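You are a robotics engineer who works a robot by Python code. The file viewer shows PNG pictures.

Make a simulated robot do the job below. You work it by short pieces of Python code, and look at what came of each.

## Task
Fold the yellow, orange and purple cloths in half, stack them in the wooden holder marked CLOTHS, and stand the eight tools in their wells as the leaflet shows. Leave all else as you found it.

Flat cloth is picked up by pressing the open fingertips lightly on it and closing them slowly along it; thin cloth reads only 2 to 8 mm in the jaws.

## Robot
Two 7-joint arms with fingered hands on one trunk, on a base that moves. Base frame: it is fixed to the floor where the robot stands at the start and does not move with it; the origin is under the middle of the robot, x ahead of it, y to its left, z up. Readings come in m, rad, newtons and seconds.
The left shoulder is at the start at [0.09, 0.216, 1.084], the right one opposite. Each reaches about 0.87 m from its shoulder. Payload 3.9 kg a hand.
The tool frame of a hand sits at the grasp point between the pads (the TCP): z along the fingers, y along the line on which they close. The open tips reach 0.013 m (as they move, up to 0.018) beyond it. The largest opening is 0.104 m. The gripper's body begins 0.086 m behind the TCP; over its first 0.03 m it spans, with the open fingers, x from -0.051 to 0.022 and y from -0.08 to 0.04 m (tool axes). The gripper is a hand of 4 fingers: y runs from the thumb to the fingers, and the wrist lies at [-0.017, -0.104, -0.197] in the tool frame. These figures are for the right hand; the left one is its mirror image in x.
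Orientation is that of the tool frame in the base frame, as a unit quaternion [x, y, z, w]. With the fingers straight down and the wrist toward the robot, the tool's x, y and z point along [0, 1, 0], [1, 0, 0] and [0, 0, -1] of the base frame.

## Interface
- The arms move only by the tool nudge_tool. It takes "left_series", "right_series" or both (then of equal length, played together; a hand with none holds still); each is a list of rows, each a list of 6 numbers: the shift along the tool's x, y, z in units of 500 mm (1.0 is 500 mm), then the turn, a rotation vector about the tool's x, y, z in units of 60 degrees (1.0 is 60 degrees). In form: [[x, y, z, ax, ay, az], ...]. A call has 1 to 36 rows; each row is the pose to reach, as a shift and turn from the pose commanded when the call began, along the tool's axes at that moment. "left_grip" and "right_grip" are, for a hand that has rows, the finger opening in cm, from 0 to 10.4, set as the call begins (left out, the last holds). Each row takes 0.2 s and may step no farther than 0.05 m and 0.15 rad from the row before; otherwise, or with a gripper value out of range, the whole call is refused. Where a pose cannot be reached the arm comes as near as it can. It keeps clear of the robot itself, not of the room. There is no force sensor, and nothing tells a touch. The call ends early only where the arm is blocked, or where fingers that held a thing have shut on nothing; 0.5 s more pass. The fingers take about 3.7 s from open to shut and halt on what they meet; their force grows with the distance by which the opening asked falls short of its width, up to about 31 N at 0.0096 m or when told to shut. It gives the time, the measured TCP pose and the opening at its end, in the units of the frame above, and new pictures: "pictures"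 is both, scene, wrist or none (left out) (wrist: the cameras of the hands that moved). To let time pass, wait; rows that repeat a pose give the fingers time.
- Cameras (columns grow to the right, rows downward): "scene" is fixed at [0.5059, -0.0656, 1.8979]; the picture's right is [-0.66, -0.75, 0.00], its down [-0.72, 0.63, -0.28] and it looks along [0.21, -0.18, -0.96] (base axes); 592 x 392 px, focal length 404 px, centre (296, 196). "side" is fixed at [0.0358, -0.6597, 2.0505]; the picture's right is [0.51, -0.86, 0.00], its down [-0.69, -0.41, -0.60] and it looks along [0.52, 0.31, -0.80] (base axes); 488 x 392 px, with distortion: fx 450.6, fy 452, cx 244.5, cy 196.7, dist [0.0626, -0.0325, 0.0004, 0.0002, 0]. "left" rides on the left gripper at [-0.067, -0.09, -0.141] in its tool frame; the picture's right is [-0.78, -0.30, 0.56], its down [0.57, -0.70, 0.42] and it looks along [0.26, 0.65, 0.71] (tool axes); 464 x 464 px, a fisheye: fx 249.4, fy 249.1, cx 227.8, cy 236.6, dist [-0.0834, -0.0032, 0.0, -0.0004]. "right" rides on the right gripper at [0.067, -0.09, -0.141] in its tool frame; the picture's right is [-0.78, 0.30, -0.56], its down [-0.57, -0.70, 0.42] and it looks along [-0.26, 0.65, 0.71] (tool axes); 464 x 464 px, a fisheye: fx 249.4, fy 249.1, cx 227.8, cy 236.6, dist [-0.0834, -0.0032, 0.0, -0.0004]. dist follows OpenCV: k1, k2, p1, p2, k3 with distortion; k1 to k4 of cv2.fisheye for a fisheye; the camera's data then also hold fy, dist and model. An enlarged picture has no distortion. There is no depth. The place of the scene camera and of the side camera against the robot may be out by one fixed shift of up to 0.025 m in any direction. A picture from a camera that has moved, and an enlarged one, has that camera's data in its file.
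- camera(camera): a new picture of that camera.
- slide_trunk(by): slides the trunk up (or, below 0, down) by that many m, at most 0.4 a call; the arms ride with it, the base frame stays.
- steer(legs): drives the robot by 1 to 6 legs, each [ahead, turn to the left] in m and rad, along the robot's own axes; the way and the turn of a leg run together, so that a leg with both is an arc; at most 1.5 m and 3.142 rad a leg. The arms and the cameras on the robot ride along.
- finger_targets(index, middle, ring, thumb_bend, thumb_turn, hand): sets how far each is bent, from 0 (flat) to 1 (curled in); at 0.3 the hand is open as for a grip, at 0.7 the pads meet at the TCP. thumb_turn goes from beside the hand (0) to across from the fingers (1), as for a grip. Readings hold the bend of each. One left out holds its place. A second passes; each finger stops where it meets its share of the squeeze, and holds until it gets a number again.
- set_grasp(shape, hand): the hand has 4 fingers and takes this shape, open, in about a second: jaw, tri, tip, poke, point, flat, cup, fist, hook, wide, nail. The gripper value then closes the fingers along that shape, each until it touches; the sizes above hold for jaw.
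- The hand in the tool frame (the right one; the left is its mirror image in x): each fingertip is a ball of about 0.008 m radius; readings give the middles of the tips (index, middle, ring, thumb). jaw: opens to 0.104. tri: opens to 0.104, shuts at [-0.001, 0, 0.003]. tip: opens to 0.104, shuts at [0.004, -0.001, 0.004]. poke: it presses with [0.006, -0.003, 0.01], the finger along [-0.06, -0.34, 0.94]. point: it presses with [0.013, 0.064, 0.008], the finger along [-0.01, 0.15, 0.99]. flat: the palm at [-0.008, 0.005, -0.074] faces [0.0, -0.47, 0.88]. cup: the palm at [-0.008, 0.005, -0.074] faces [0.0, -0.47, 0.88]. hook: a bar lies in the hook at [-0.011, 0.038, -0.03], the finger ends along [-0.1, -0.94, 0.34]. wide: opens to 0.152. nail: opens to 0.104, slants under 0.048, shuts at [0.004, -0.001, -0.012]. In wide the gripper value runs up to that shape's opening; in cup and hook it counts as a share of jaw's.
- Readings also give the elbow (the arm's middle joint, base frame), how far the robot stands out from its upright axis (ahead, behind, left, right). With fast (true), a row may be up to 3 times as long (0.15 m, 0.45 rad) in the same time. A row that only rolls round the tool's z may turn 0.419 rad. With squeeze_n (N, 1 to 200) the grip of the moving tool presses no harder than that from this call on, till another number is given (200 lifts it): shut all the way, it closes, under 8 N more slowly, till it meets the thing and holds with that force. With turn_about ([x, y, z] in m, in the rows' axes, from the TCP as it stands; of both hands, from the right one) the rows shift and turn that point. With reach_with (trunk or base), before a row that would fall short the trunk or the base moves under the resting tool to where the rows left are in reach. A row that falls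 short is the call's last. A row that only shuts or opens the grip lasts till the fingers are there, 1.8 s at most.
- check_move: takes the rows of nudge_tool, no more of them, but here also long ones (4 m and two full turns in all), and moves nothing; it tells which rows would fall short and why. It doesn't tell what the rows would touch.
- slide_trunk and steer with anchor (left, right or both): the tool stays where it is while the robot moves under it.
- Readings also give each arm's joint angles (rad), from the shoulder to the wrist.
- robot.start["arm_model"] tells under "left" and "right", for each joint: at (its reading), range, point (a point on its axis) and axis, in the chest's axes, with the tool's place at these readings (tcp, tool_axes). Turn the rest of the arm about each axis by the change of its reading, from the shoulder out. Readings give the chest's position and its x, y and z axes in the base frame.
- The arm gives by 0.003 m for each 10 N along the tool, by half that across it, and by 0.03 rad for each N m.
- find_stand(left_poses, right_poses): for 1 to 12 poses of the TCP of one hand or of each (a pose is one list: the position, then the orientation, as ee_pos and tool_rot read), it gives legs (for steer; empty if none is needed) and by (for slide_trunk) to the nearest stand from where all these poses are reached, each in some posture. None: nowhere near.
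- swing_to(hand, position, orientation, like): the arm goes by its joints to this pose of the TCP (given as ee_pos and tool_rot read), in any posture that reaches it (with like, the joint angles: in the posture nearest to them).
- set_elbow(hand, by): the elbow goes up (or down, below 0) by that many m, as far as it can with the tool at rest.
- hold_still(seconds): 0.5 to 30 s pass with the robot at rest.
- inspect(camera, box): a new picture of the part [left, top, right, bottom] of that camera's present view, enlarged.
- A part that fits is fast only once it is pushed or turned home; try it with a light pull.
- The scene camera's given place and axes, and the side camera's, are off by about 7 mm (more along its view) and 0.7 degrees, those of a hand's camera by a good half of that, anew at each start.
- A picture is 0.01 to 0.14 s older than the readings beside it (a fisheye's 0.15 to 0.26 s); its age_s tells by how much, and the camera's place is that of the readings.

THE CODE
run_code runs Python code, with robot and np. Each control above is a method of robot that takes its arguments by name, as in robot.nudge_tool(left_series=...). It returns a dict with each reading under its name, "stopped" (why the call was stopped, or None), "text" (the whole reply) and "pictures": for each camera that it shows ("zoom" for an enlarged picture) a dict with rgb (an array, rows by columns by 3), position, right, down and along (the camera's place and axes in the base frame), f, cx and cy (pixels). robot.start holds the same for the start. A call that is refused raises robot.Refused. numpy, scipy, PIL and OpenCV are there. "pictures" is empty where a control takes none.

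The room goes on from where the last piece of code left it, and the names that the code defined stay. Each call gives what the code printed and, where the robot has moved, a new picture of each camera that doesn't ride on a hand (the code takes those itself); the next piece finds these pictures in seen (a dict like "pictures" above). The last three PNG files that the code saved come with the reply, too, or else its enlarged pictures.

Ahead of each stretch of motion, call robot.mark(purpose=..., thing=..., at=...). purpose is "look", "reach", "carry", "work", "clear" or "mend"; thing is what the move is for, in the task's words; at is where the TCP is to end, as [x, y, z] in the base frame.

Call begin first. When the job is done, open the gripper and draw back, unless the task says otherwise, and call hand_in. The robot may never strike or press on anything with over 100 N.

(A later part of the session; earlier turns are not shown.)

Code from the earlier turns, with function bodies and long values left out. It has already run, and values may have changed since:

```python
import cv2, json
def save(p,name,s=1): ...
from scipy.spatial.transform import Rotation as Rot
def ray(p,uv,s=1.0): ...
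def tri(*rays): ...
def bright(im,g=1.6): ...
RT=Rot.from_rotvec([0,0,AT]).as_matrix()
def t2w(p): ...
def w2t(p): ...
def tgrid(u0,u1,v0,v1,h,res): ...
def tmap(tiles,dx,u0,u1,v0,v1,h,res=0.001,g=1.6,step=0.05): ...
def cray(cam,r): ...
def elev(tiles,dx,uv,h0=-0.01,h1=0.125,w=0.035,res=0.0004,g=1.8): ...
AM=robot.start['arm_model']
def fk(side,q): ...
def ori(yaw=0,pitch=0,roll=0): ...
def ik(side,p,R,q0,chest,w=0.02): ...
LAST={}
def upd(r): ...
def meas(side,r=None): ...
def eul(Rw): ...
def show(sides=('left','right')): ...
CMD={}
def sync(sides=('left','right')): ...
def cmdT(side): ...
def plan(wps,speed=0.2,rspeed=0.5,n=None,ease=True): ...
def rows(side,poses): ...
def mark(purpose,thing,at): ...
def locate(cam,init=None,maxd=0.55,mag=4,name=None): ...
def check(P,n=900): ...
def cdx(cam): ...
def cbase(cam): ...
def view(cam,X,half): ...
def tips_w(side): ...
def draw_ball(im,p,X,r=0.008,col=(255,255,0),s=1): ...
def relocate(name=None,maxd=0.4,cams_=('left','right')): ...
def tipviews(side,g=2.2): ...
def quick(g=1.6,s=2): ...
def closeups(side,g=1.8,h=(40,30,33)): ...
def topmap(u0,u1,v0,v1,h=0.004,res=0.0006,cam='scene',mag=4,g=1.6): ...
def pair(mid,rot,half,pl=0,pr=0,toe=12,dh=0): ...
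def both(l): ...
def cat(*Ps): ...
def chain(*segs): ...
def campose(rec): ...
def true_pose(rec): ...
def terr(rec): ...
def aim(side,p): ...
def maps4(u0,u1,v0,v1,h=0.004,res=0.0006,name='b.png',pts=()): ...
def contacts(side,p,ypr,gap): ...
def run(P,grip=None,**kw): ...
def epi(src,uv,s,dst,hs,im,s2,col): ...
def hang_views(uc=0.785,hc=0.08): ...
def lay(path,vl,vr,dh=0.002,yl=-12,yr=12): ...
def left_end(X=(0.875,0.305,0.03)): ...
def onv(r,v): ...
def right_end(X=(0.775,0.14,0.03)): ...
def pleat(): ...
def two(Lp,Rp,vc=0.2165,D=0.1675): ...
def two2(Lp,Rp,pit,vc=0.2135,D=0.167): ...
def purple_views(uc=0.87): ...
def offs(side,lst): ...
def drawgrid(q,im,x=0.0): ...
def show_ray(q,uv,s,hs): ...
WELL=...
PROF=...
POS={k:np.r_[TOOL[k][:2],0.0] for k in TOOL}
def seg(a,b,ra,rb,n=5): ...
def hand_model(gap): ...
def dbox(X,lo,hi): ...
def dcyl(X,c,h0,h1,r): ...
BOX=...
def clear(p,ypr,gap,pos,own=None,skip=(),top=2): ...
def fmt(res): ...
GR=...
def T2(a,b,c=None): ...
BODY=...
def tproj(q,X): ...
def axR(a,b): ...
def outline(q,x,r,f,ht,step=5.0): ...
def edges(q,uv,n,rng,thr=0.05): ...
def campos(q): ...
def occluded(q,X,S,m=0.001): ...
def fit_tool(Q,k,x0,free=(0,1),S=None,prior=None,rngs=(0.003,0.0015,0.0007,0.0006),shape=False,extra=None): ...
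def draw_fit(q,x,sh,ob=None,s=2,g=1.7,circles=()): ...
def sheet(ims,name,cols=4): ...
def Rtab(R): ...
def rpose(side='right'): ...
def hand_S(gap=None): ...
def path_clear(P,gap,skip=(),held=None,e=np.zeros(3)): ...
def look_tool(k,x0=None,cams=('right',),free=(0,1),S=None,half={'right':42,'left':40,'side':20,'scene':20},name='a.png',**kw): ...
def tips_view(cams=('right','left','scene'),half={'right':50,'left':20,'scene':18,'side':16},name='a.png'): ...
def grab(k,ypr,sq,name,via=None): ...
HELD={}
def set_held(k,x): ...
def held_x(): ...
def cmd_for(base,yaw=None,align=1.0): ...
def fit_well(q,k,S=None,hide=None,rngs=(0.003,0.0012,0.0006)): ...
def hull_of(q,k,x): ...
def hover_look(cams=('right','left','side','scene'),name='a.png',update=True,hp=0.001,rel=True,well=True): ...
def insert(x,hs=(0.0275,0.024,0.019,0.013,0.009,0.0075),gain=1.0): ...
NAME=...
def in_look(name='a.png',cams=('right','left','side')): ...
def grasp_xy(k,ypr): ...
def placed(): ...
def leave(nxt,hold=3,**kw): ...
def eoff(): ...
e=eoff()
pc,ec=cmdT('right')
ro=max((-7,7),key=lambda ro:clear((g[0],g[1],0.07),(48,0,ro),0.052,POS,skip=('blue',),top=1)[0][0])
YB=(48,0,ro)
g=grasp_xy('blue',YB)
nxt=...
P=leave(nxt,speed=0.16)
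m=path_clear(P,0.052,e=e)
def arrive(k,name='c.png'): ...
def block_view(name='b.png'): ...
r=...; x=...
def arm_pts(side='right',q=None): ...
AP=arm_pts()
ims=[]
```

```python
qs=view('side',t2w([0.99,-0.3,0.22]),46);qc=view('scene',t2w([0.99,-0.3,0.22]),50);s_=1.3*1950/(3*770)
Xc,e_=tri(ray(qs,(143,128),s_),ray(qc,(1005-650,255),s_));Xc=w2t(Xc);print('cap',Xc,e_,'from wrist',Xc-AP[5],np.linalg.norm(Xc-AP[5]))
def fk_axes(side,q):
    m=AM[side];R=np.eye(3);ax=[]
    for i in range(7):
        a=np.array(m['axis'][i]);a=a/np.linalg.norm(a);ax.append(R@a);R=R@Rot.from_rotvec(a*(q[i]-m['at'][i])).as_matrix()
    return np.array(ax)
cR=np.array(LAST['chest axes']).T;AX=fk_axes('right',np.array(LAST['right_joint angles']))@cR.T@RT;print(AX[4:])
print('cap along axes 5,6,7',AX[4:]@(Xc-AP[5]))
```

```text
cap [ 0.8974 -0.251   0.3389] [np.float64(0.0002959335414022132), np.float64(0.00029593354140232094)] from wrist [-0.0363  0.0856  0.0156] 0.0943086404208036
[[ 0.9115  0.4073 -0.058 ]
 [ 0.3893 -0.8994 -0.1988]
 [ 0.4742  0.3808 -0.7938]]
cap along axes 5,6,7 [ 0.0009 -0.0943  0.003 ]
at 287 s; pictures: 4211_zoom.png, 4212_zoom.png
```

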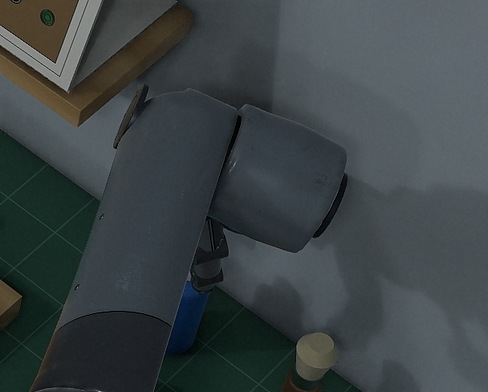

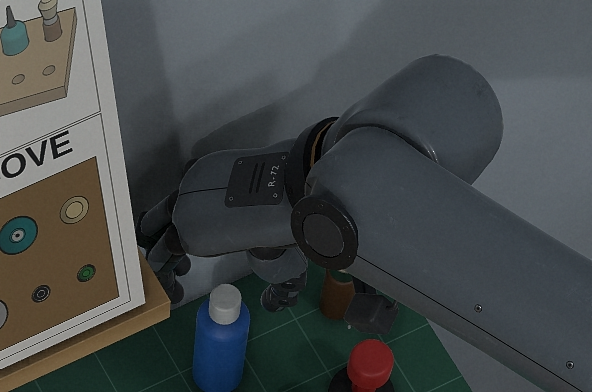

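```python
def arm_clear(P,side='right',step=2,verbose=True):
    cp=np.array(LAST['chest position']);cR=np.array(LAST['chest axes']).T;q=np.array(LAST[side+'_joint angles']);best={};rows_=P[side]
    for i in sorted(set(list(range(0,len(rows_),step))+[len(rows_)-1])):
        p,R=rows_[i];q,err,pts=ik(side,p,R,q,(cp,cR));A=w2t(pts);ax=fk_axes(side,q)@cR.T@RT
        S=np.array(seg(A[4],A[5]-0.06*ax[5],0.045,0.043,7)+[np.r_[A[5]+0.02*ax[5],0.05],np.r_[A[3],0.06]])
        ds=[((dbox(S[:,:3],lo,hi)-S[:,3]).min(),k) for k,(lo,hi) in BOX.items()]+[(np.min([dcyl(S[:,:3],c,*pr_)-S[:,3] for pr_ in PROF[k]]),k) for k,c in POS.items()]
        for d,k in ds:
            if k not in best or d<best[k][0]: best[k]=(d,i)
    if verbose: print('arm clear mm:',', '.join('%s %.0f@%d'%(k,d*1000,i) for k,(d,i) in sorted(best.items(),key=lambda z:z[1][0])[:3]),'| end q',np.round(q,2),'elbow',np.round(A[3],2),'err',round(err,4))
    return min(v[0] for v in best.values())
POS['blue'][:2]=(POS['blue'][:2]+x[:2])/2
g=grasp_xy('blue',YB);Pt=plan({'right':[(aim('right',g),YB)]},speed=0.075)
a=arm_clear(Pt);m=path_clear(Pt,0.052,e=eoff())
if min(a,m)>0.003:
    r=grab('blue',YB,7,'blue bottle')
    x=look_tool('blue',cams=('right','side','scene'),free=(0,1,3,4),prior=np.array([0.003,0.003,0.001,0.03,0.03]));print('moved',np.round((x[:2]-POS['blue'][:2])*1000,1))
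```

```text
arm clear mm: shelf 68@4, leaflet 71@0, wall 85@0 | end q [ 1.06  0.92 -1.07  1.13  1.64 -0.82 -0.59] elbow [ 0.59 -0.39  0.34] err 0.0
clear mm: blue/ring 4@4, wall/middle 14@0, bracket/index 48@0, red/thumbtip 53@4
right 5 rows; meas-cmd mm (table axes) [ 1.  -0.4 -0.8] rot deg [-0.22  0.14  0.12]
right 1 rows; meas-cmd mm (table axes) [ 0.8 -0.3 -0.2] rot deg [-0.24  0.03  0.03]
gap 0.0315 tips [[0.0092, 0.0235, 0.0046], [-0.0117, 0.0225, 0.0032], [-0.0303, -0.0072, -0.0581], [0.0004, -0.0265, 0.0035]] t 290.1
right pts 4114 inl 0.99 dpos(table) mm [-5.1  1.6 -0. ] drot(table) mrad [-5.3 13.1 10.3] | tool axes [ 4.9 -2.3 -0.6] [ 11.3   6.2 -11.9] sd [0.06 0.04 0.03 0.15 0.25 0.08]
true tcp [ 1.0084 -0.2666  0.0701] want [ 1.0087 -0.2656  0.07  ]
blue base [ 1.0073 -0.2685  0.    ] tilt deg [-0.39 -0.16] fit 73/95 14/28 69/73 sd [0.08 0.06 4.8  1.71]
moved [-0.9 -1.1]
at 290 s; pictures: scene, side, a.png
```

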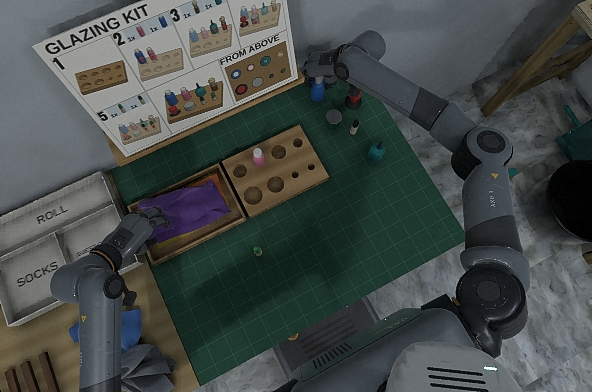

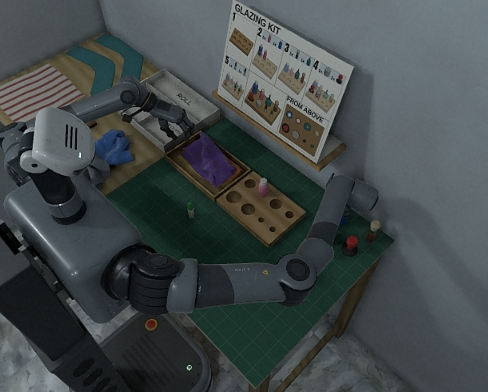

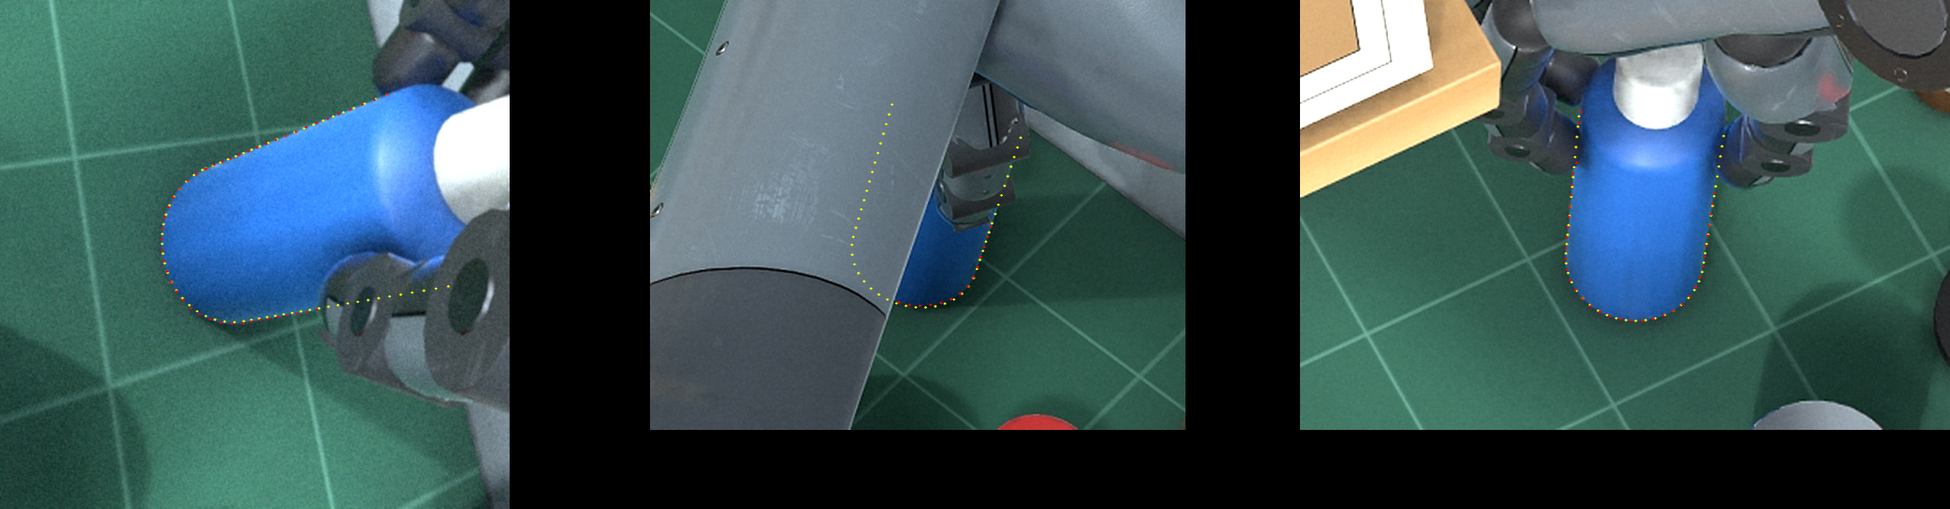

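```python
def carry_plan(k,pts,e_end,speed=0.15,rspeed=0.55):
    e0=eoff();W_=[]
    for i,(b,yaw) in enumerate(pts):
        t=i/(len(pts)-1);p_,y_=cmd_for(b,yaw,align=min(1,0.5+t*2));W_.append((p_-(np.array(e_end)-e0)*t,y_))
    P=plan({'right':W_},speed=speed,rspeed=rspeed)
    m=path_clear(P,GR[k][1]-0.004,skip=(k,),held=(k,HELD['b']),e=(e0+np.array(e_end))/2);a=arm_clear(P);r=check(P,300)
    return P,(m>0.002 and a>0.015 and 'every row is in reach' in r['text'])
set_held('blue',x);w=np.array(WELL['blue'][:2]);print(eoff())
EW=np.array([0.0001,-0.0014,-0.0032])
P,ok=carry_plan('blue',[((1.004,-0.269,0.03),48),((0.975,-0.272,0.062),47),((0.905,-0.245,0.067),38),((0.848,-0.15,0.06),26),((0.83,-0.04,0.055),15),((0.848,0.028,0.05),10),((0.885,0.037,0.044),8),((*w,0.031),8)],EW,speed=0.17)
print(ok)
```

```text
held: base in tool [ 8.1 -2.  69.6] axis [-0.1188 -0.0095 -0.9928]
[ 0.002   0.0005 -0.0066]
clear mm: held-block/ 3@18, wall/palm 17@0, held-grey/ 22@4, held-holder/ 23@18, pink/middletip 24@13, held-pink/ 26@13
arm clear mm: shelf 70@0, leaflet 71@0, wall 87@0 | end q [ 1.11  0.5  -1.24  1.62  0.56 -1.37  1.2 ] elbow [ 0.62 -0.28  0.29] err 0.0
check(19 rows): every row is in reach
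True
at 290 s; pictures: scene, side
```

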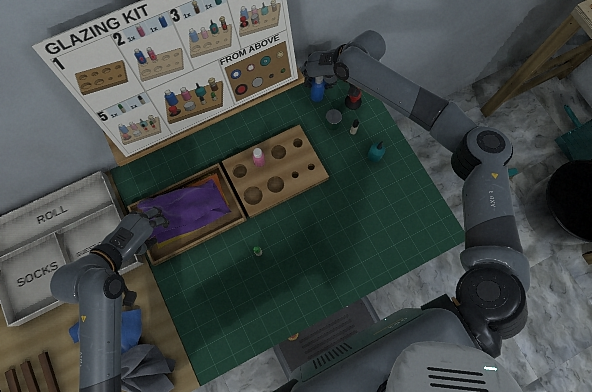

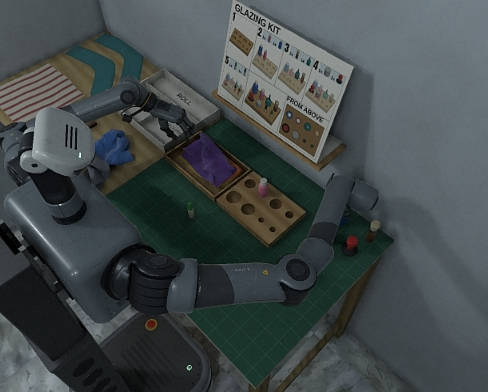

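```python
OFF={'left':np.array([-0.00034,0.0015,0]),'right':np.zeros(3),'side':np.array([0.0002,-0.0002,0]),'scene':np.zeros(3)}
def hover_look(cams=('right','left','side'),name='a.png',hp=0.001,rel=True):
    k=HELD['k']
    if rel: relocate(maxd=0.42,cams_=('right',))
    x0=held_x();S=hand_S();half={'right':40+BODY[k][0]*700,'left':19+BODY[k][0]*350,'side':14+BODY[k][0]*100,'scene':14+BODY[k][0]*100}
    Q=[]
    for c in cams:
        q=view(c,t2w(np.r_[x0[:2],max(x0[2],0.026)+0.014]),half[c]);q['position']=np.array(q['position'])-RT@OFF[c];Q.append(q)
    pr=np.array([0.003,0.003,hp,0.03,0.03])
    x1=fit_tool(Q,k,x0,free=(0,1,2,3,4),S=S,prior=pr)[0]
    for c,q in zip(cams,Q):
        fw=fit_well(q,k,S,hull_of(q,k,x1),rngs=(0.0013,0.0007,0.0005))
        if fw is not None:
            print(' ',c,'well seen off by mm',np.round(fw[0][:2]*1000,2),fw[1],'sd',np.round(fw[2]*1000,2))
            if int(fw[1].split('/')[0])>=15: q['position']=np.array(q['position'])-RT@fw[0]
    x,sh,obs,info,sd=fit_tool(Q,k,x1,free=(0,1,2,3,4),S=S,prior=pr,rngs=(0.0015,0.0007,0.0006))
    print(k,'predicted off well mm',np.round((x0[:2]-WELL[k][:2])*1000,2),'h',round(x0[2],4),'tilt',np.round(np.degrees(x0[3:]),2))
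    print(k,'   fitted off well mm',np.round((x[:2]-WELL[k][:2])*1000,2),'h',round(x[2],4),'tilt',np.round(np.degrees(x[3:]),2),'fit',info,'sd',np.round(sd*1000,2),'eoff',np.round(eoff()*1000,1))
    sheet([draw_fit(q,x,sh,ob,s=1.4,circles=[((*WELL[k][:2],0.026),WELL[k][2]/2)])[:,(0 if q['rgb'].shape[1]<500 else 80):(650 if q['rgb'].shape[1]<500 else 730)] for q,ob in zip(Q,obs)],name,cols=len(Q))
    HELD['Q']=Q;HELD['x']=x
    return x
mark('carry','blue bottle',w2t(P['right'][-1][0]))
r=run(P)
print(r['right_finger_gap'],r['right_fingertips'])
x=hover_look()
```

```text
right 19 rows; meas-cmd mm (table axes) [ 0.7 -0.2 -0.7] rot deg [-0.2   0.01  0.33]
0.032 [[0.0093, 0.0211, 0.0027], [-0.0112, 0.0227, 0.0036], [-0.0297, -0.0056, -0.0633], [0.0, -0.0261, 0.0021]]
right pts 3809 inl 0.98 dpos(table) mm [-4.2  4.4  5.6] drot(table) mrad [-0.9 17.6  9.7] | tool axes [ 4.3 -3.5 -6.1] [ 16.2   1.6 -11.8] sd [0.05 0.03 0.02 0.09 0.15 0.06]
  right well seen off by mm [ 0.03 -0.12] 37/38 sd [0.09 0.09]
  left well seen off by mm [-0.26 -0.36] 43/50 sd [0.11 0.12]
  side well seen off by mm [-0.23 -0.29] 27/33 sd [0.16 0.11]
blue predicted off well mm [-0.51 -0.31] h 0.0326 tilt [-0.01  0.39]
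blue    fitted off well mm [-1.75  0.86] h 0.0318 tilt [ 1.31 -1.1 ] fit 101/103 105/142 58/85 sd [0.08 0.07 0.1  2.08 1.73] eoff [-0.4 -1.2 -1.6]
at 294 s; pictures: scene, side, a.png
```

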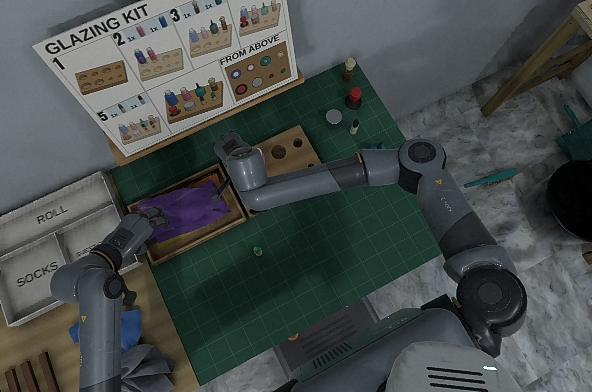

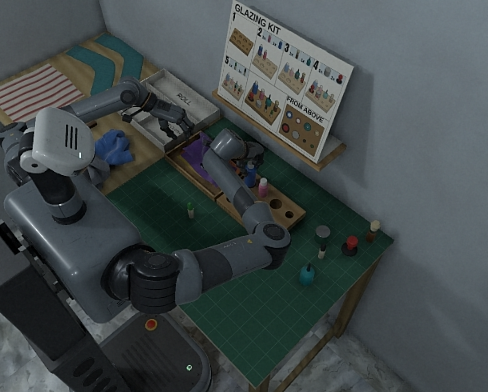

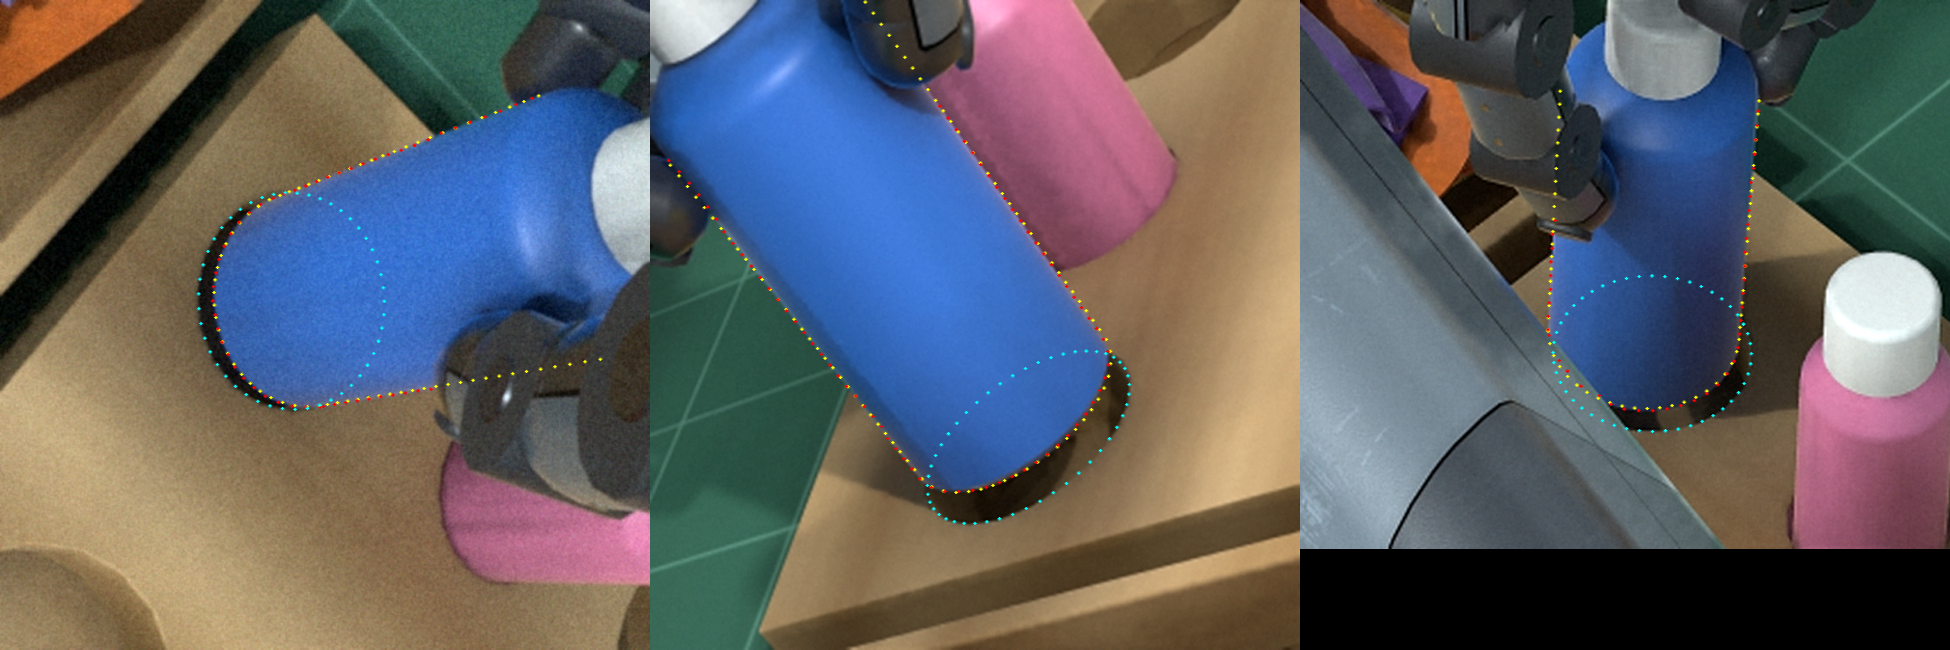

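```python
set_held('blue',x)
r=insert(x,hs=(0.0305,0.028,0.0245,0.019,0.013,0.009,0.0075),gain=0.95)
in_look()
```

```text
held: base in tool [ 9.5 -3.  70.2] axis [-0.1475  0.0093 -0.9889]
right 7 rows; meas-cmd mm (table axes) [0.8 0.7 1.4] rot deg [-0.17 -0.15  0.34]
0.0325 [[0.0093, 0.0211, 0.0027], [-0.0112, 0.0227, 0.0036], [-0.0297, -0.0056, -0.0633], [0.0, -0.0261, 0.0021]]
right pts 3796 inl 0.98 dpos(table) mm [-4.1  4.2  2.1] drot(table) mrad [-1.5 13.2  9.9] | tool axes [ 4.5 -3.4 -2.6] [ 11.9   0.4 -11.4] sd [0.04 0.02 0.02 0.09 0.13 0.06]
true tcp [0.8964 0.0363 0.0776] predicted base [0.8931 0.0363 0.0068] off [1.28 0.33]
at 296 s; pictures: scene, side, a.png
```

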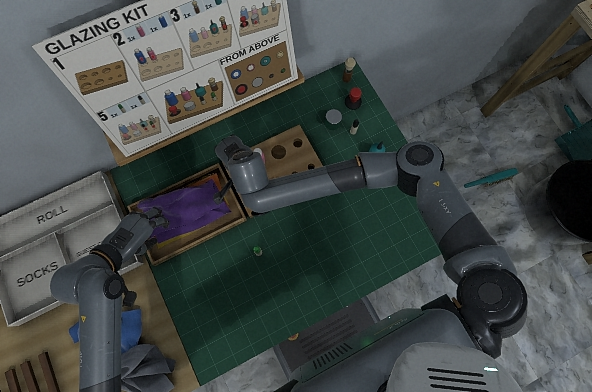

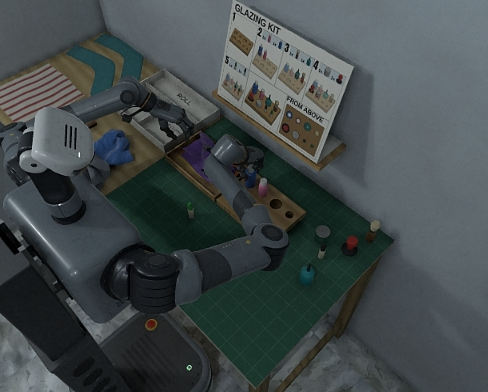

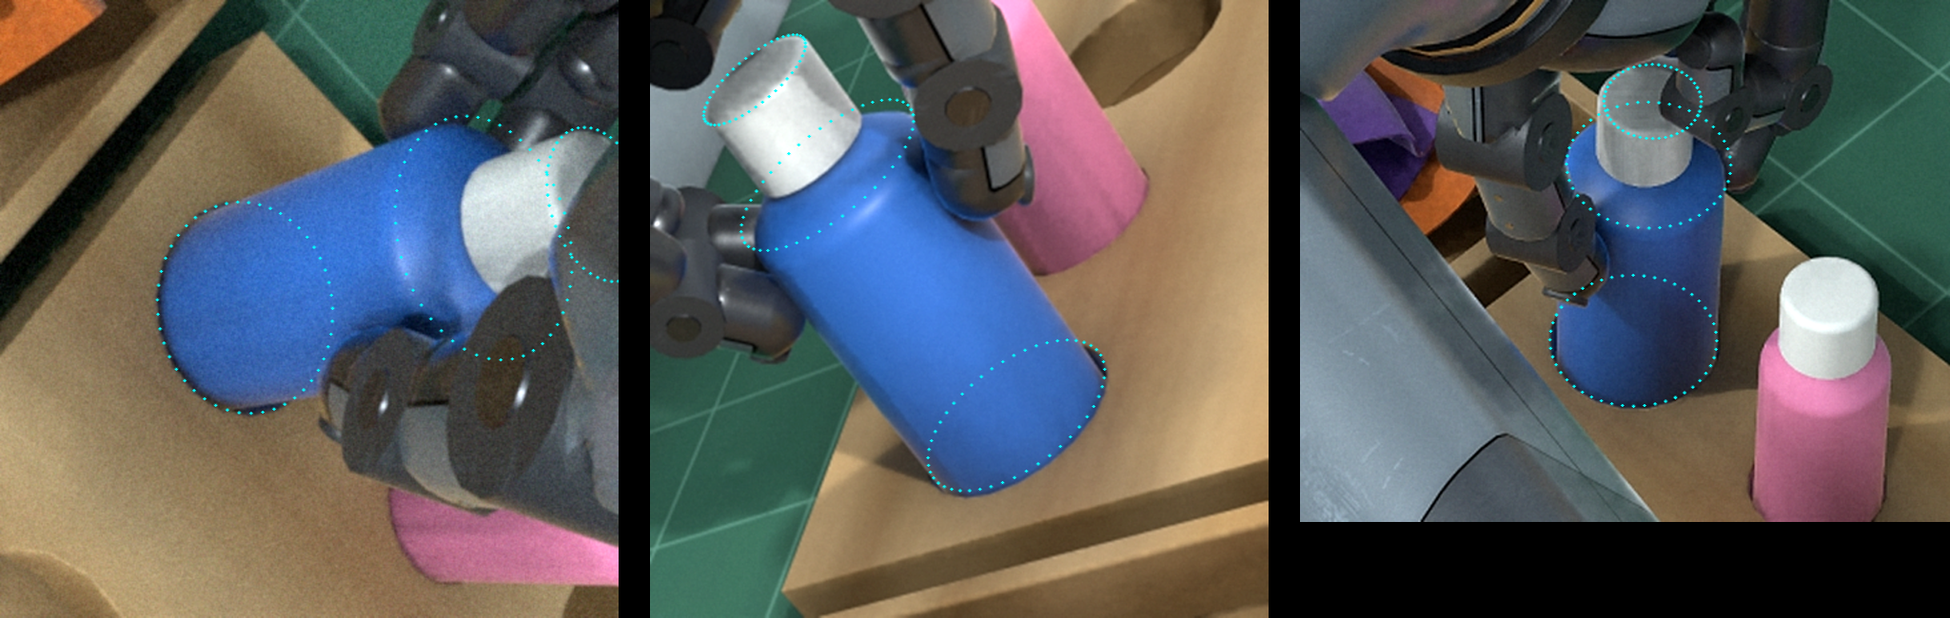

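```python
placed();e=eoff();pc,ec=cmdT('right');print(pc,ec,e)
def brush_path(Y):
    g=grasp_xy('brush',Y);Y=np.array(Y,float);f=lambda t:tuple(np.array(ec)*(1-t)+Y*t)
    nxt=[(pc+[-0.003,0,0.035],ec),(pc+[-0.008,-0.008,0.06],ec),((0.868,-0.09,0.142),f(0.1)),((0.865,-0.25,0.14),f(0.4)),((0.92,-0.36,0.135),f(0.8)),((g[0]-0.015,g[1]-0.001,0.128),f(1)),((g[0]-0.002,g[1],0.118),f(1))]
    return g,leave(nxt,speed=0.17)
for Y in[(-35,0,7),(-45,0,7),(-55,0,7),(-40,4,5),(60,0,-12),(45,4,-8)]:
    g,P=brush_path(Y);print(Y,'at grasp:',fmt(clear(g,Y,0.042,POS,own='brush',top=4)))
    path_clear(P,0.048,e=e);keep=CMD['right'];CMD['right']=P['right'][-1];P2=plan({'right':[(g+[0,0,0.005],Y)]},speed=0.075);CMD['right']=keep
    arm_clear(cat(P,P2))
```

```text
[0.896  0.0372 0.0799] [ 8.0006 -0.3888 -6.8095] [ 0.0004 -0.0009 -0.0023]
(-35, 0, 7) at grasp: brush*/index 6 wall/index 9 red/thumb 17 mat/middletip 29
clear mm: blue/thumbtip 1@0, wall/index 10@23, brush/thumbtip 18@23, shelf/palm 20@6, pink/ring 22@0, leaflet/palm 38@6
arm clear mm: shelf 92@26, black 93@29, teal 93@29 | end q [ 0.93  0.92 -1.11  1.13  0.76 -0.9   1.31] elbow [ 0.57 -0.4   0.31] err 0.0
(-45, 0, 7) at grasp: brush*/index 6 wall/index 13 red/thumb 21 mat/middletip 29
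clear mm: blue/thumbtip 1@0, wall/index 14@24, brush/thumbtip 18@24, shelf/palm 19@6, pink/ring 22@0, leaflet/palm 38@6
arm clear mm: shelf 75@26, leaflet 85@24, black 92@30 | end q [ 0.94  0.88 -1.12  1.11  0.7  -1.01  1.49] elbow [ 0.58 -0.39  0.3 ] err 0.0
(-55, 0, 7) at grasp: brush*/index 6 wall/index 17 red/thumb 26 mat/middletip 29
clear mm: blue/thumbtip 1@0, brush/thumbtip 18@25, wall/index 18@25, shelf/palm 19@6, pink/ring 22@0, block/indextip 38@0
arm clear mm: shelf 57@28, leaflet 67@26, bracket 88@28 | end q [ 0.97  0.83 -1.13  1.06  0.67 -1.12  1.65] elbow [ 0.58 -0.37  0.3 ] err 0.0
(-40, 4, 5) at grasp: brush*/index 3 wall/index 12 red/thumb 17 mat/thumbtip 29
clear mm: blue/thumbtip 1@0, wall/index 13@23, brush/thumbtip 16@23, shelf/palm 20@6, pink/ring 22@0, leaflet/palm 38@6
arm clear mm: shelf 79@24, black 81@29, teal 82@29 | end q [ 0.92  0.9  -1.13  1.16  0.62 -0.97  1.48] elbow [ 0.57 -0.39  0.3 ] err 0.0
(60, 0, -12) at grasp: brush*/ring -6 wall/palm 14 mat/indextip 28 red/thumb 43
clear mm: blue/thumbtip 1@0, wall/palm 16@23, brush/indextip 17@23, shelf/palm 20@6, pink/ring 22@0, leaflet/palm 38@6
arm clear mm: wall 80@28, shelf 92@0, leaflet 96@0 | end q [ 1.12  0.65 -0.63  0.36  1.61 -1.09 -1.46] elbow [ 0.62 -0.32  0.33] err 0.0025
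(45, 4, -8) at grasp: brush*/ring -1 wall/middle 8 mat/thumbtip 29 red/thumb 34
clear mm: blue/thumbtip 1@0, wall/middle 9@23, brush/thumbtip 17@23, shelf/palm 20@6, pink/ring 22@0, leaflet/palm 38@6
arm clear mm: shelf 92@0, leaflet 96@0, wall 99@24 | end q [ 1.02  0.83 -0.88  0.69  1.81 -0.88 -1.05] elbow [ 0.59 -0.37  0.32] err 0.0
at 296 s; pictures: none, as the robot has not moved
```

```python
YBr=(-47,0,6);g,P=brush_path(YBr)
for i in range(3): P['right'][i]=(t2w(pc+np.array([-0.003,0,0])*(i+1)/3),CMD['right'][1])
for i in range(3,5): P['right'][i]=(t2w(np.r_[pc[0]-0.0035,w2t(P['right'][i][0])[1:]]),P['right'][i][1])
print([np.round(w2t(q[0]),3) for q in P['right'][:9]])
m=path_clear(P,0.052,e=e);a=arm_clear(P);r=check(P,300)
if m>0.002 and 'every row is in reach' in r['text']:
    mark('reach','brush',w2t(P['right'][-1][0]))
    r=run(P,grip=5.2)
    block_view();x=arrive('brush')
```

```text
[array([0.895, 0.037, 0.08 ]), array([0.894, 0.037, 0.08 ]), array([0.893, 0.037, 0.08 ]), array([0.892, 0.037, 0.084]), array([0.892, 0.037, 0.095]), array([0.893, 0.037, 0.113]), array([0.888, 0.03 , 0.14 ]), array([0.882, 0.009, 0.141]), array([ 0.875, -0.024,  0.142])]
clear mm: blue/thumbtip 3@0, wall/index 13@24, shelf/palm 19@6, brush/thumbtip 19@24, pink/ring 22@2, leaflet/palm 38@6
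arm clear mm: shelf 71@24, leaflet 78@24, wall 99@24 | end q [ 1.01  0.96 -1.07  1.23  0.76 -1.18  1.47] elbow [ 0.58 -0.4   0.33] err 0.0
check(25 rows): every row is in reach
right 25 rows; meas-cmd mm (table axes) [ 1.4 -0.1 -0.3] rot deg [-0.19  0.12  0.24]
right pts 3364 inl 0.99 dpos(table) mm [1.  4.5 2.6] drot(table) mrad [ 3.8 16.  11.4] | tool axes [ 4.1 -2.6 -2.2] [ 14.9  -9.1 -10. ] sd [0.05 0.12 0.04 0.41 0.17 0.08]
true tcp [ 1.015  -0.3783  0.1132] [-46.85  -0.11   5.04] elbow [ 0.58 -0.4   0.33] gap 0.0512
brush base [ 1.0172 -0.3752  0.    ] tilt deg [0. 0.] fit 60/65 sd [0.06 0.08]
moved mm [-0.16  0.23]
at 301 s; pictures: scene, side, b.png, c.png
```

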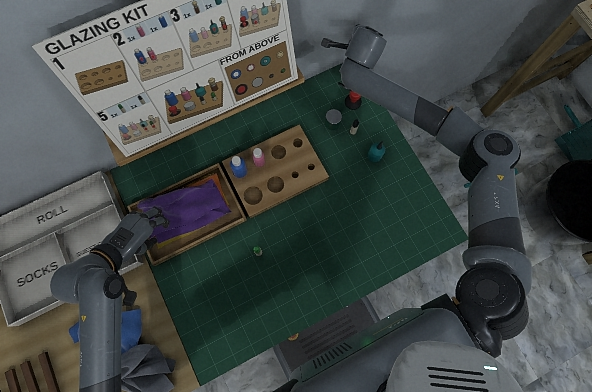

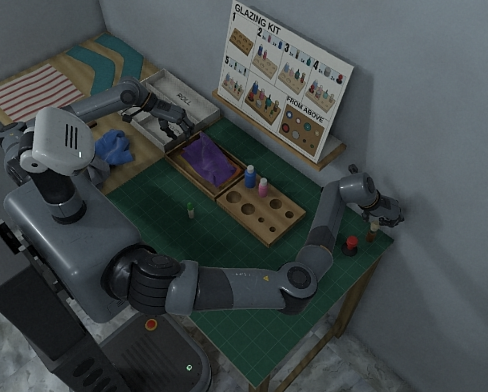

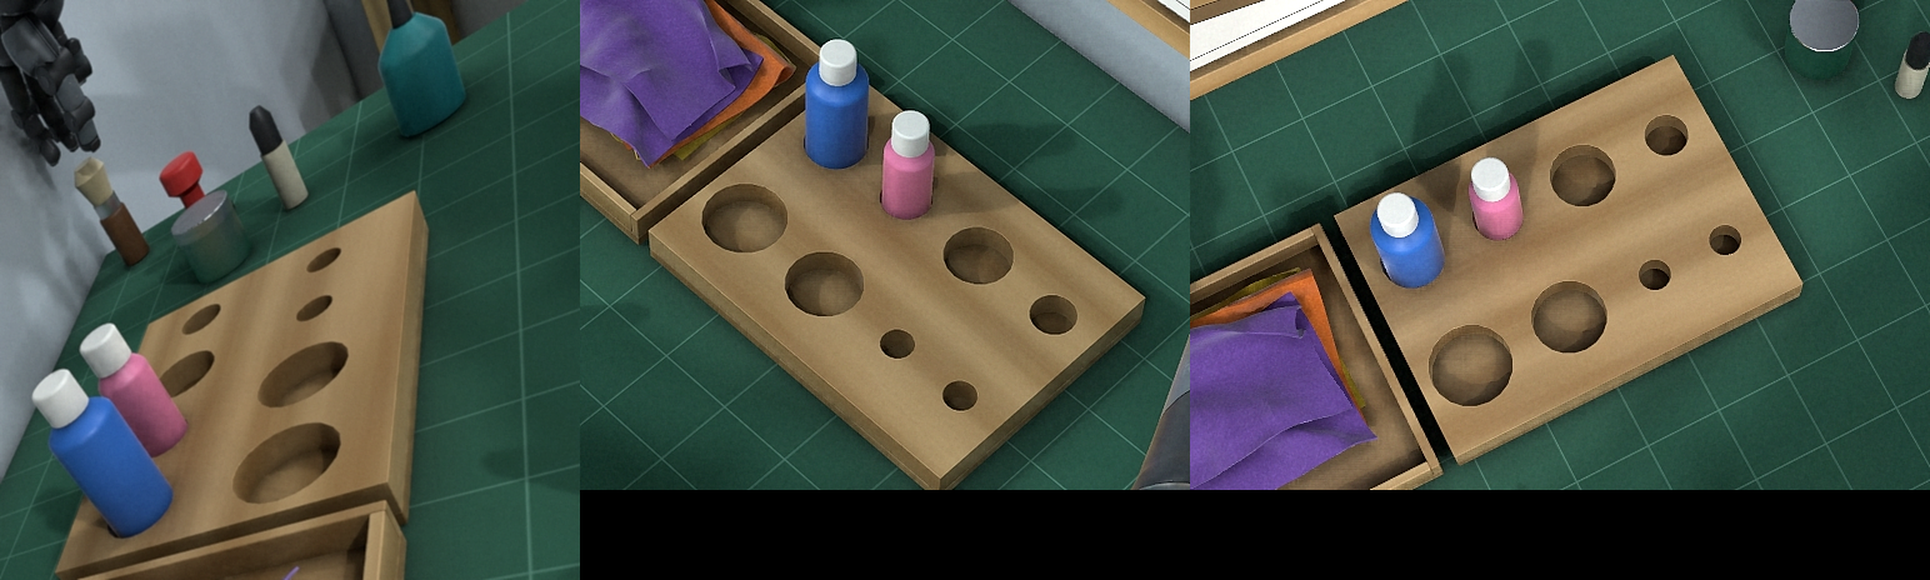

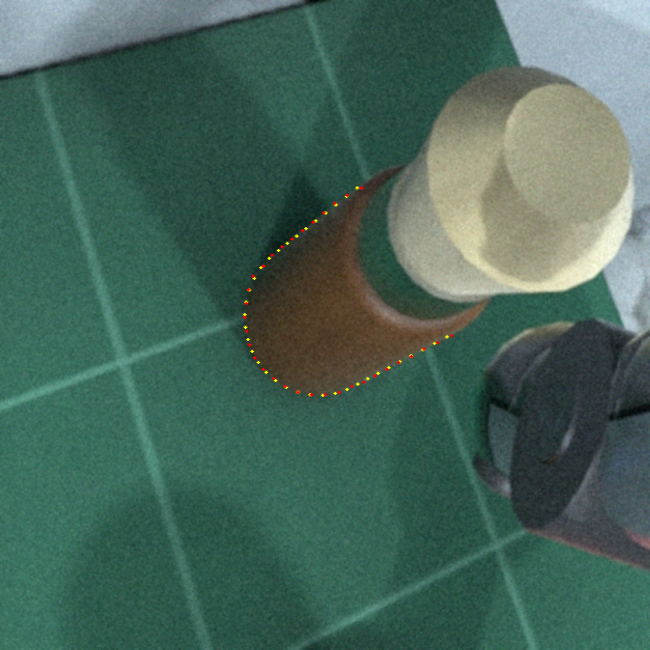

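```python
def grab(k,ypr,sq,gap=None,speed=0.08):
    g=grasp_xy(k,ypr);c=aim('right',g);p0=cmdT('right')[0]
    P=plan({'right':[((c[0],c[1],p0[2]-0.25*(p0[2]-c[2])),ypr),(c,ypr)]},speed=speed)
    a=arm_clear(P);m=path_clear(P,(gap or LAST['right_finger_gap']*100)/100,e=eoff())
    if min(a,m)<0.002: print('NOT RUN');return None
    mark('reach',NAME[k],g)
    r=run(P,grip=gap)
    if r['stopped']: return r
    r=run({'right':[CMD['right']]},grip=0,squeeze_n=sq)
    print('gap',r['right_finger_gap'],'tips',r['right_fingertips'],'t',r['t'])
    relocate(maxd=0.4,cams_=('right',));p,R=rpose();print('true tcp',p,'want',g)
    return r
def grab_look(k,cams=('right','side','scene')):
    x=look_tool(k,cams=cams,free=(0,1,3,4),prior=np.array([0.003,0.003,0.001,0.03,0.03]));print('moved',np.round((x[:2]-POS[k][:2])*1000,1));set_held(k,x);return x
POS['brush'][:2]=(POS['brush'][:2]+x[:2])/2
r=grab('brush',YBr,6,gap=4.6)
if r: x=grab_look('brush',cams=('right','side','left'))
```

```text
arm clear mm: shelf 65@2, leaflet 76@2, black 94@5 | end q [ 0.96  0.85 -1.11  1.08  0.69 -1.05  1.51] elbow [ 0.58 -0.38  0.3 ] err 0.0
clear mm: brush/palm 6@5, wall/index 13@1, red/thumb 22@5
right 6 rows; meas-cmd mm (table axes) [ 1.1  0.2 -0.6] rot deg [-0.03  0.08  0.24]
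right 1 rows; meas-cmd mm (table axes) [1.1 0.  0.2] rot deg [-0.03  0.08  0.13]
gap 0.019 tips [[0.0087, 0.0134, 0.004], [-0.011, 0.0161, 0.0038], [-0.0297, -0.0074, -0.058], [0.0002, -0.0211, 0.0031]] t 305.2
right pts 4097 inl 0.99 dpos(table) mm [2.6 5.  0.7] drot(table) mrad [ 4.3 14.2 11.3] | tool axes [ 5.4 -1.8 -0.1] [14.  -7.5 -9.9] sd [0.03 0.08 0.03 0.36 0.16 0.09]
true tcp [ 1.0198 -0.3755  0.0406] want [ 1.0183 -0.3762  0.042 ]
brush base [ 1.0157 -0.3734  0.    ] tilt deg [ 0.69 -0.45] fit 64/69 23/35 1/28 sd [ 0.09  0.14  6.46 16.94]
moved [-1.7  1.9]
held: base in tool [-5.3 -4.4 40.3] axis [ 0.0936  0.0142 -0.9954]
at 305 s; pictures: scene, side, a.png
```

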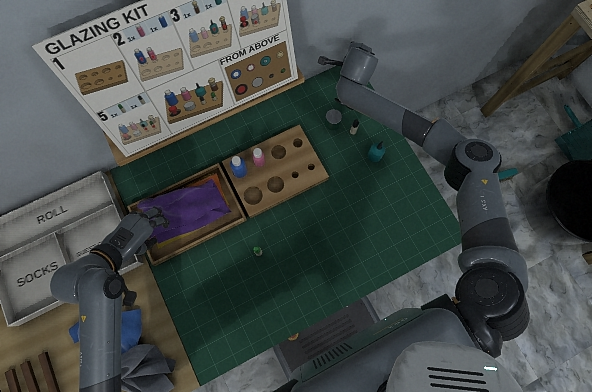

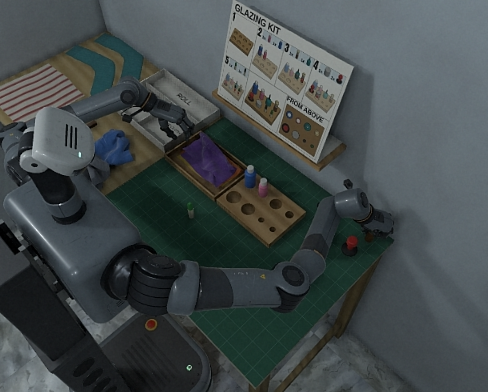

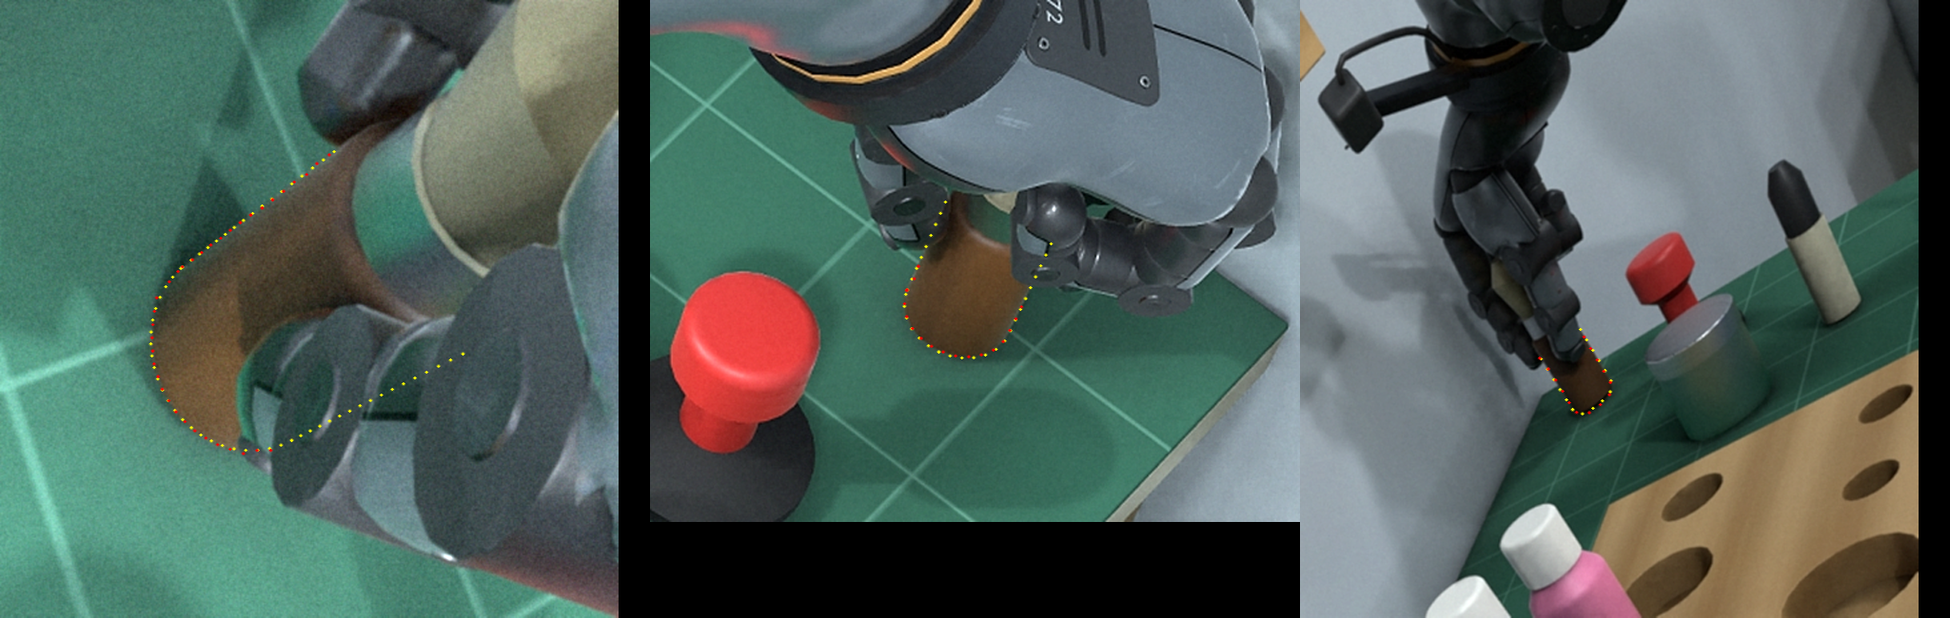

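```python
w=np.array(WELL['brush'][:2])
P,ok=carry_plan('brush',[((1.013,-0.374,0.04),-46),((0.99,-0.37,0.08),-41),((0.93,-0.33,0.095),-26),((0.895,-0.245,0.085),-12),((0.89,-0.17,0.058),-6),((*w,0.031),-5)],EW+[0.0003,0,0],speed=0.16)
print(ok)
if ok:
    mark('carry','brush',w2t(P['right'][-1][0]))
    r=run(P)
    print(r['right_finger_gap'],r['right_fingertips'])
    x=hover_look()
```

```text
clear mm: held-block/ 4@14, wall/index 14@0, red/thumb 27@0, bracket/middle 29@12, held-red/ 31@4, block/middletip 31@14
arm clear mm: shelf 68@0, leaflet 81@2, wall 95@0 | end q [ 0.82  1.   -1.12  1.88  0.56 -1.07  1.36] elbow [ 0.54 -0.42  0.3 ] err 0.0
check(15 rows): every row is in reach
True
right 15 rows; meas-cmd mm (table axes) [ 1.4  0.1 -0.3] rot deg [ 0.19 -0.09 -0.09]
0.0172 [[0.0087, 0.0134, 0.004], [-0.0109, 0.0156, 0.0044], [-0.0299, -0.0036, -0.0646], [0.0002, -0.0211, 0.0031]]
right pts 4533 inl 0.98 dpos(table) mm [-1.8  4.5  3.2] drot(table) mrad [ 1.4 14.2 10.3] | tool axes [ 4.7 -2.1 -2.7] [15.4  0.3 -8.6] sd [0.04 0.03 0.02 0.13 0.13 0.05]
  right well seen off by mm [-0.01  0.07] 35/39 sd [0.09 0.11]
  left well seen off by mm [-0.05  0.03] 51/53 sd [0.11 0.14]
  side well seen off by mm [-0.25  0.07] 47/49 sd [0.09 0.1 ]
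brush predicted off well mm [0.96 1.11] h 0.0292 tilt [-0.03 -0.71]
brush    fitted off well mm [0.79 0.67] h 0.0302 tilt [-0.56 -0.57] fit 42/58 38/61 49/51 sd [0.09 0.09 0.1  4.59 4.63] eoff [ 1.3 -0.8 -5. ]
at 309 s; pictures: scene, side, a.png
```

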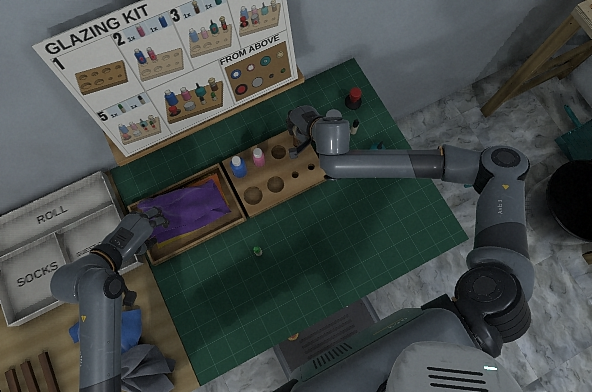

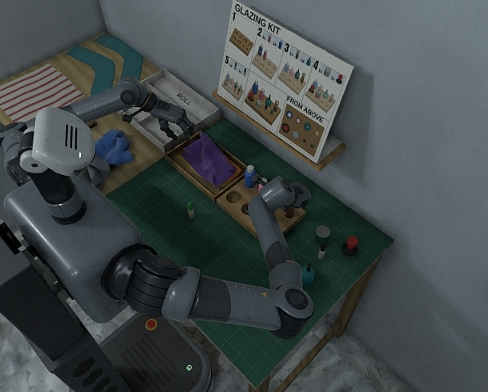

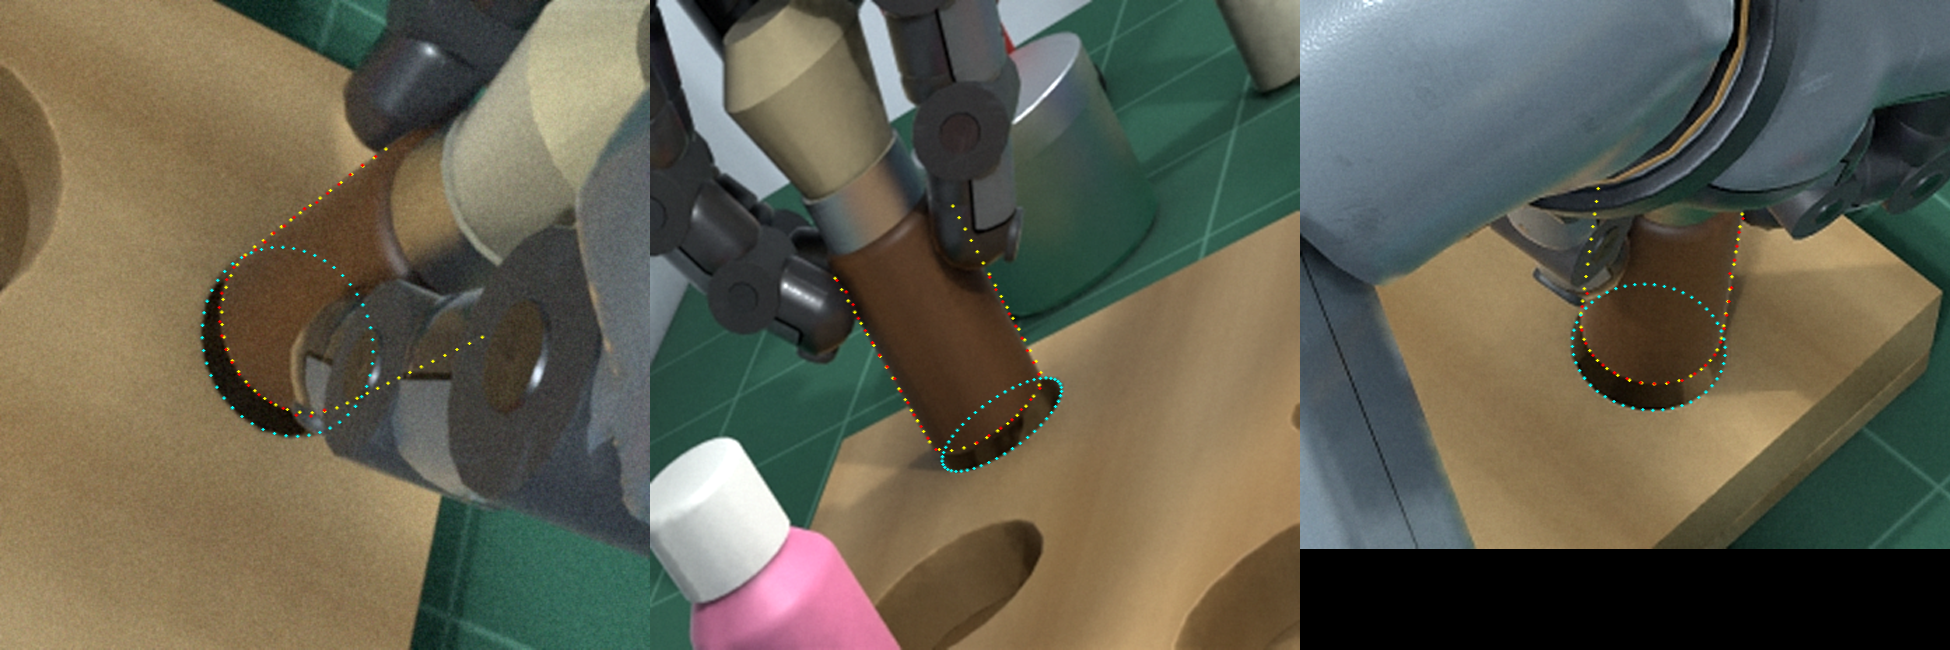

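```python
set_held('brush',x)
r=insert(x,hs=(0.0285,0.025,0.0195,0.013,0.009,0.0075),gain=1.0)
in_look()
```

```text
held: base in tool [-5.6 -4.5 39.2] axis [ 0.0951  0.0047 -0.9954]
right 6 rows; meas-cmd mm (table axes) [1.2 0.1 0.8] rot deg [ 0.2  -0.25 -0.1 ]
0.0174 [[0.0087, 0.0134, 0.004], [-0.0111, 0.0151, 0.0031], [-0.0299, -0.0036, -0.0646], [0.0002, -0.0211, 0.0031]]
right pts 4510 inl 0.99 dpos(table) mm [-2.2  4.4  5.9] drot(table) mrad [ 1.5 14.8  9.9] | tool axes [ 4.8 -2.5 -5.4] [15.8  0.4 -8.2] sd [0.04 0.03 0.02 0.13 0.13 0.06]
true tcp [ 0.8953 -0.1434  0.0512] predicted base [ 0.8912 -0.1445  0.0116] off [-0.79 -0.16]
at 310 s; pictures: scene, side, a.png
```

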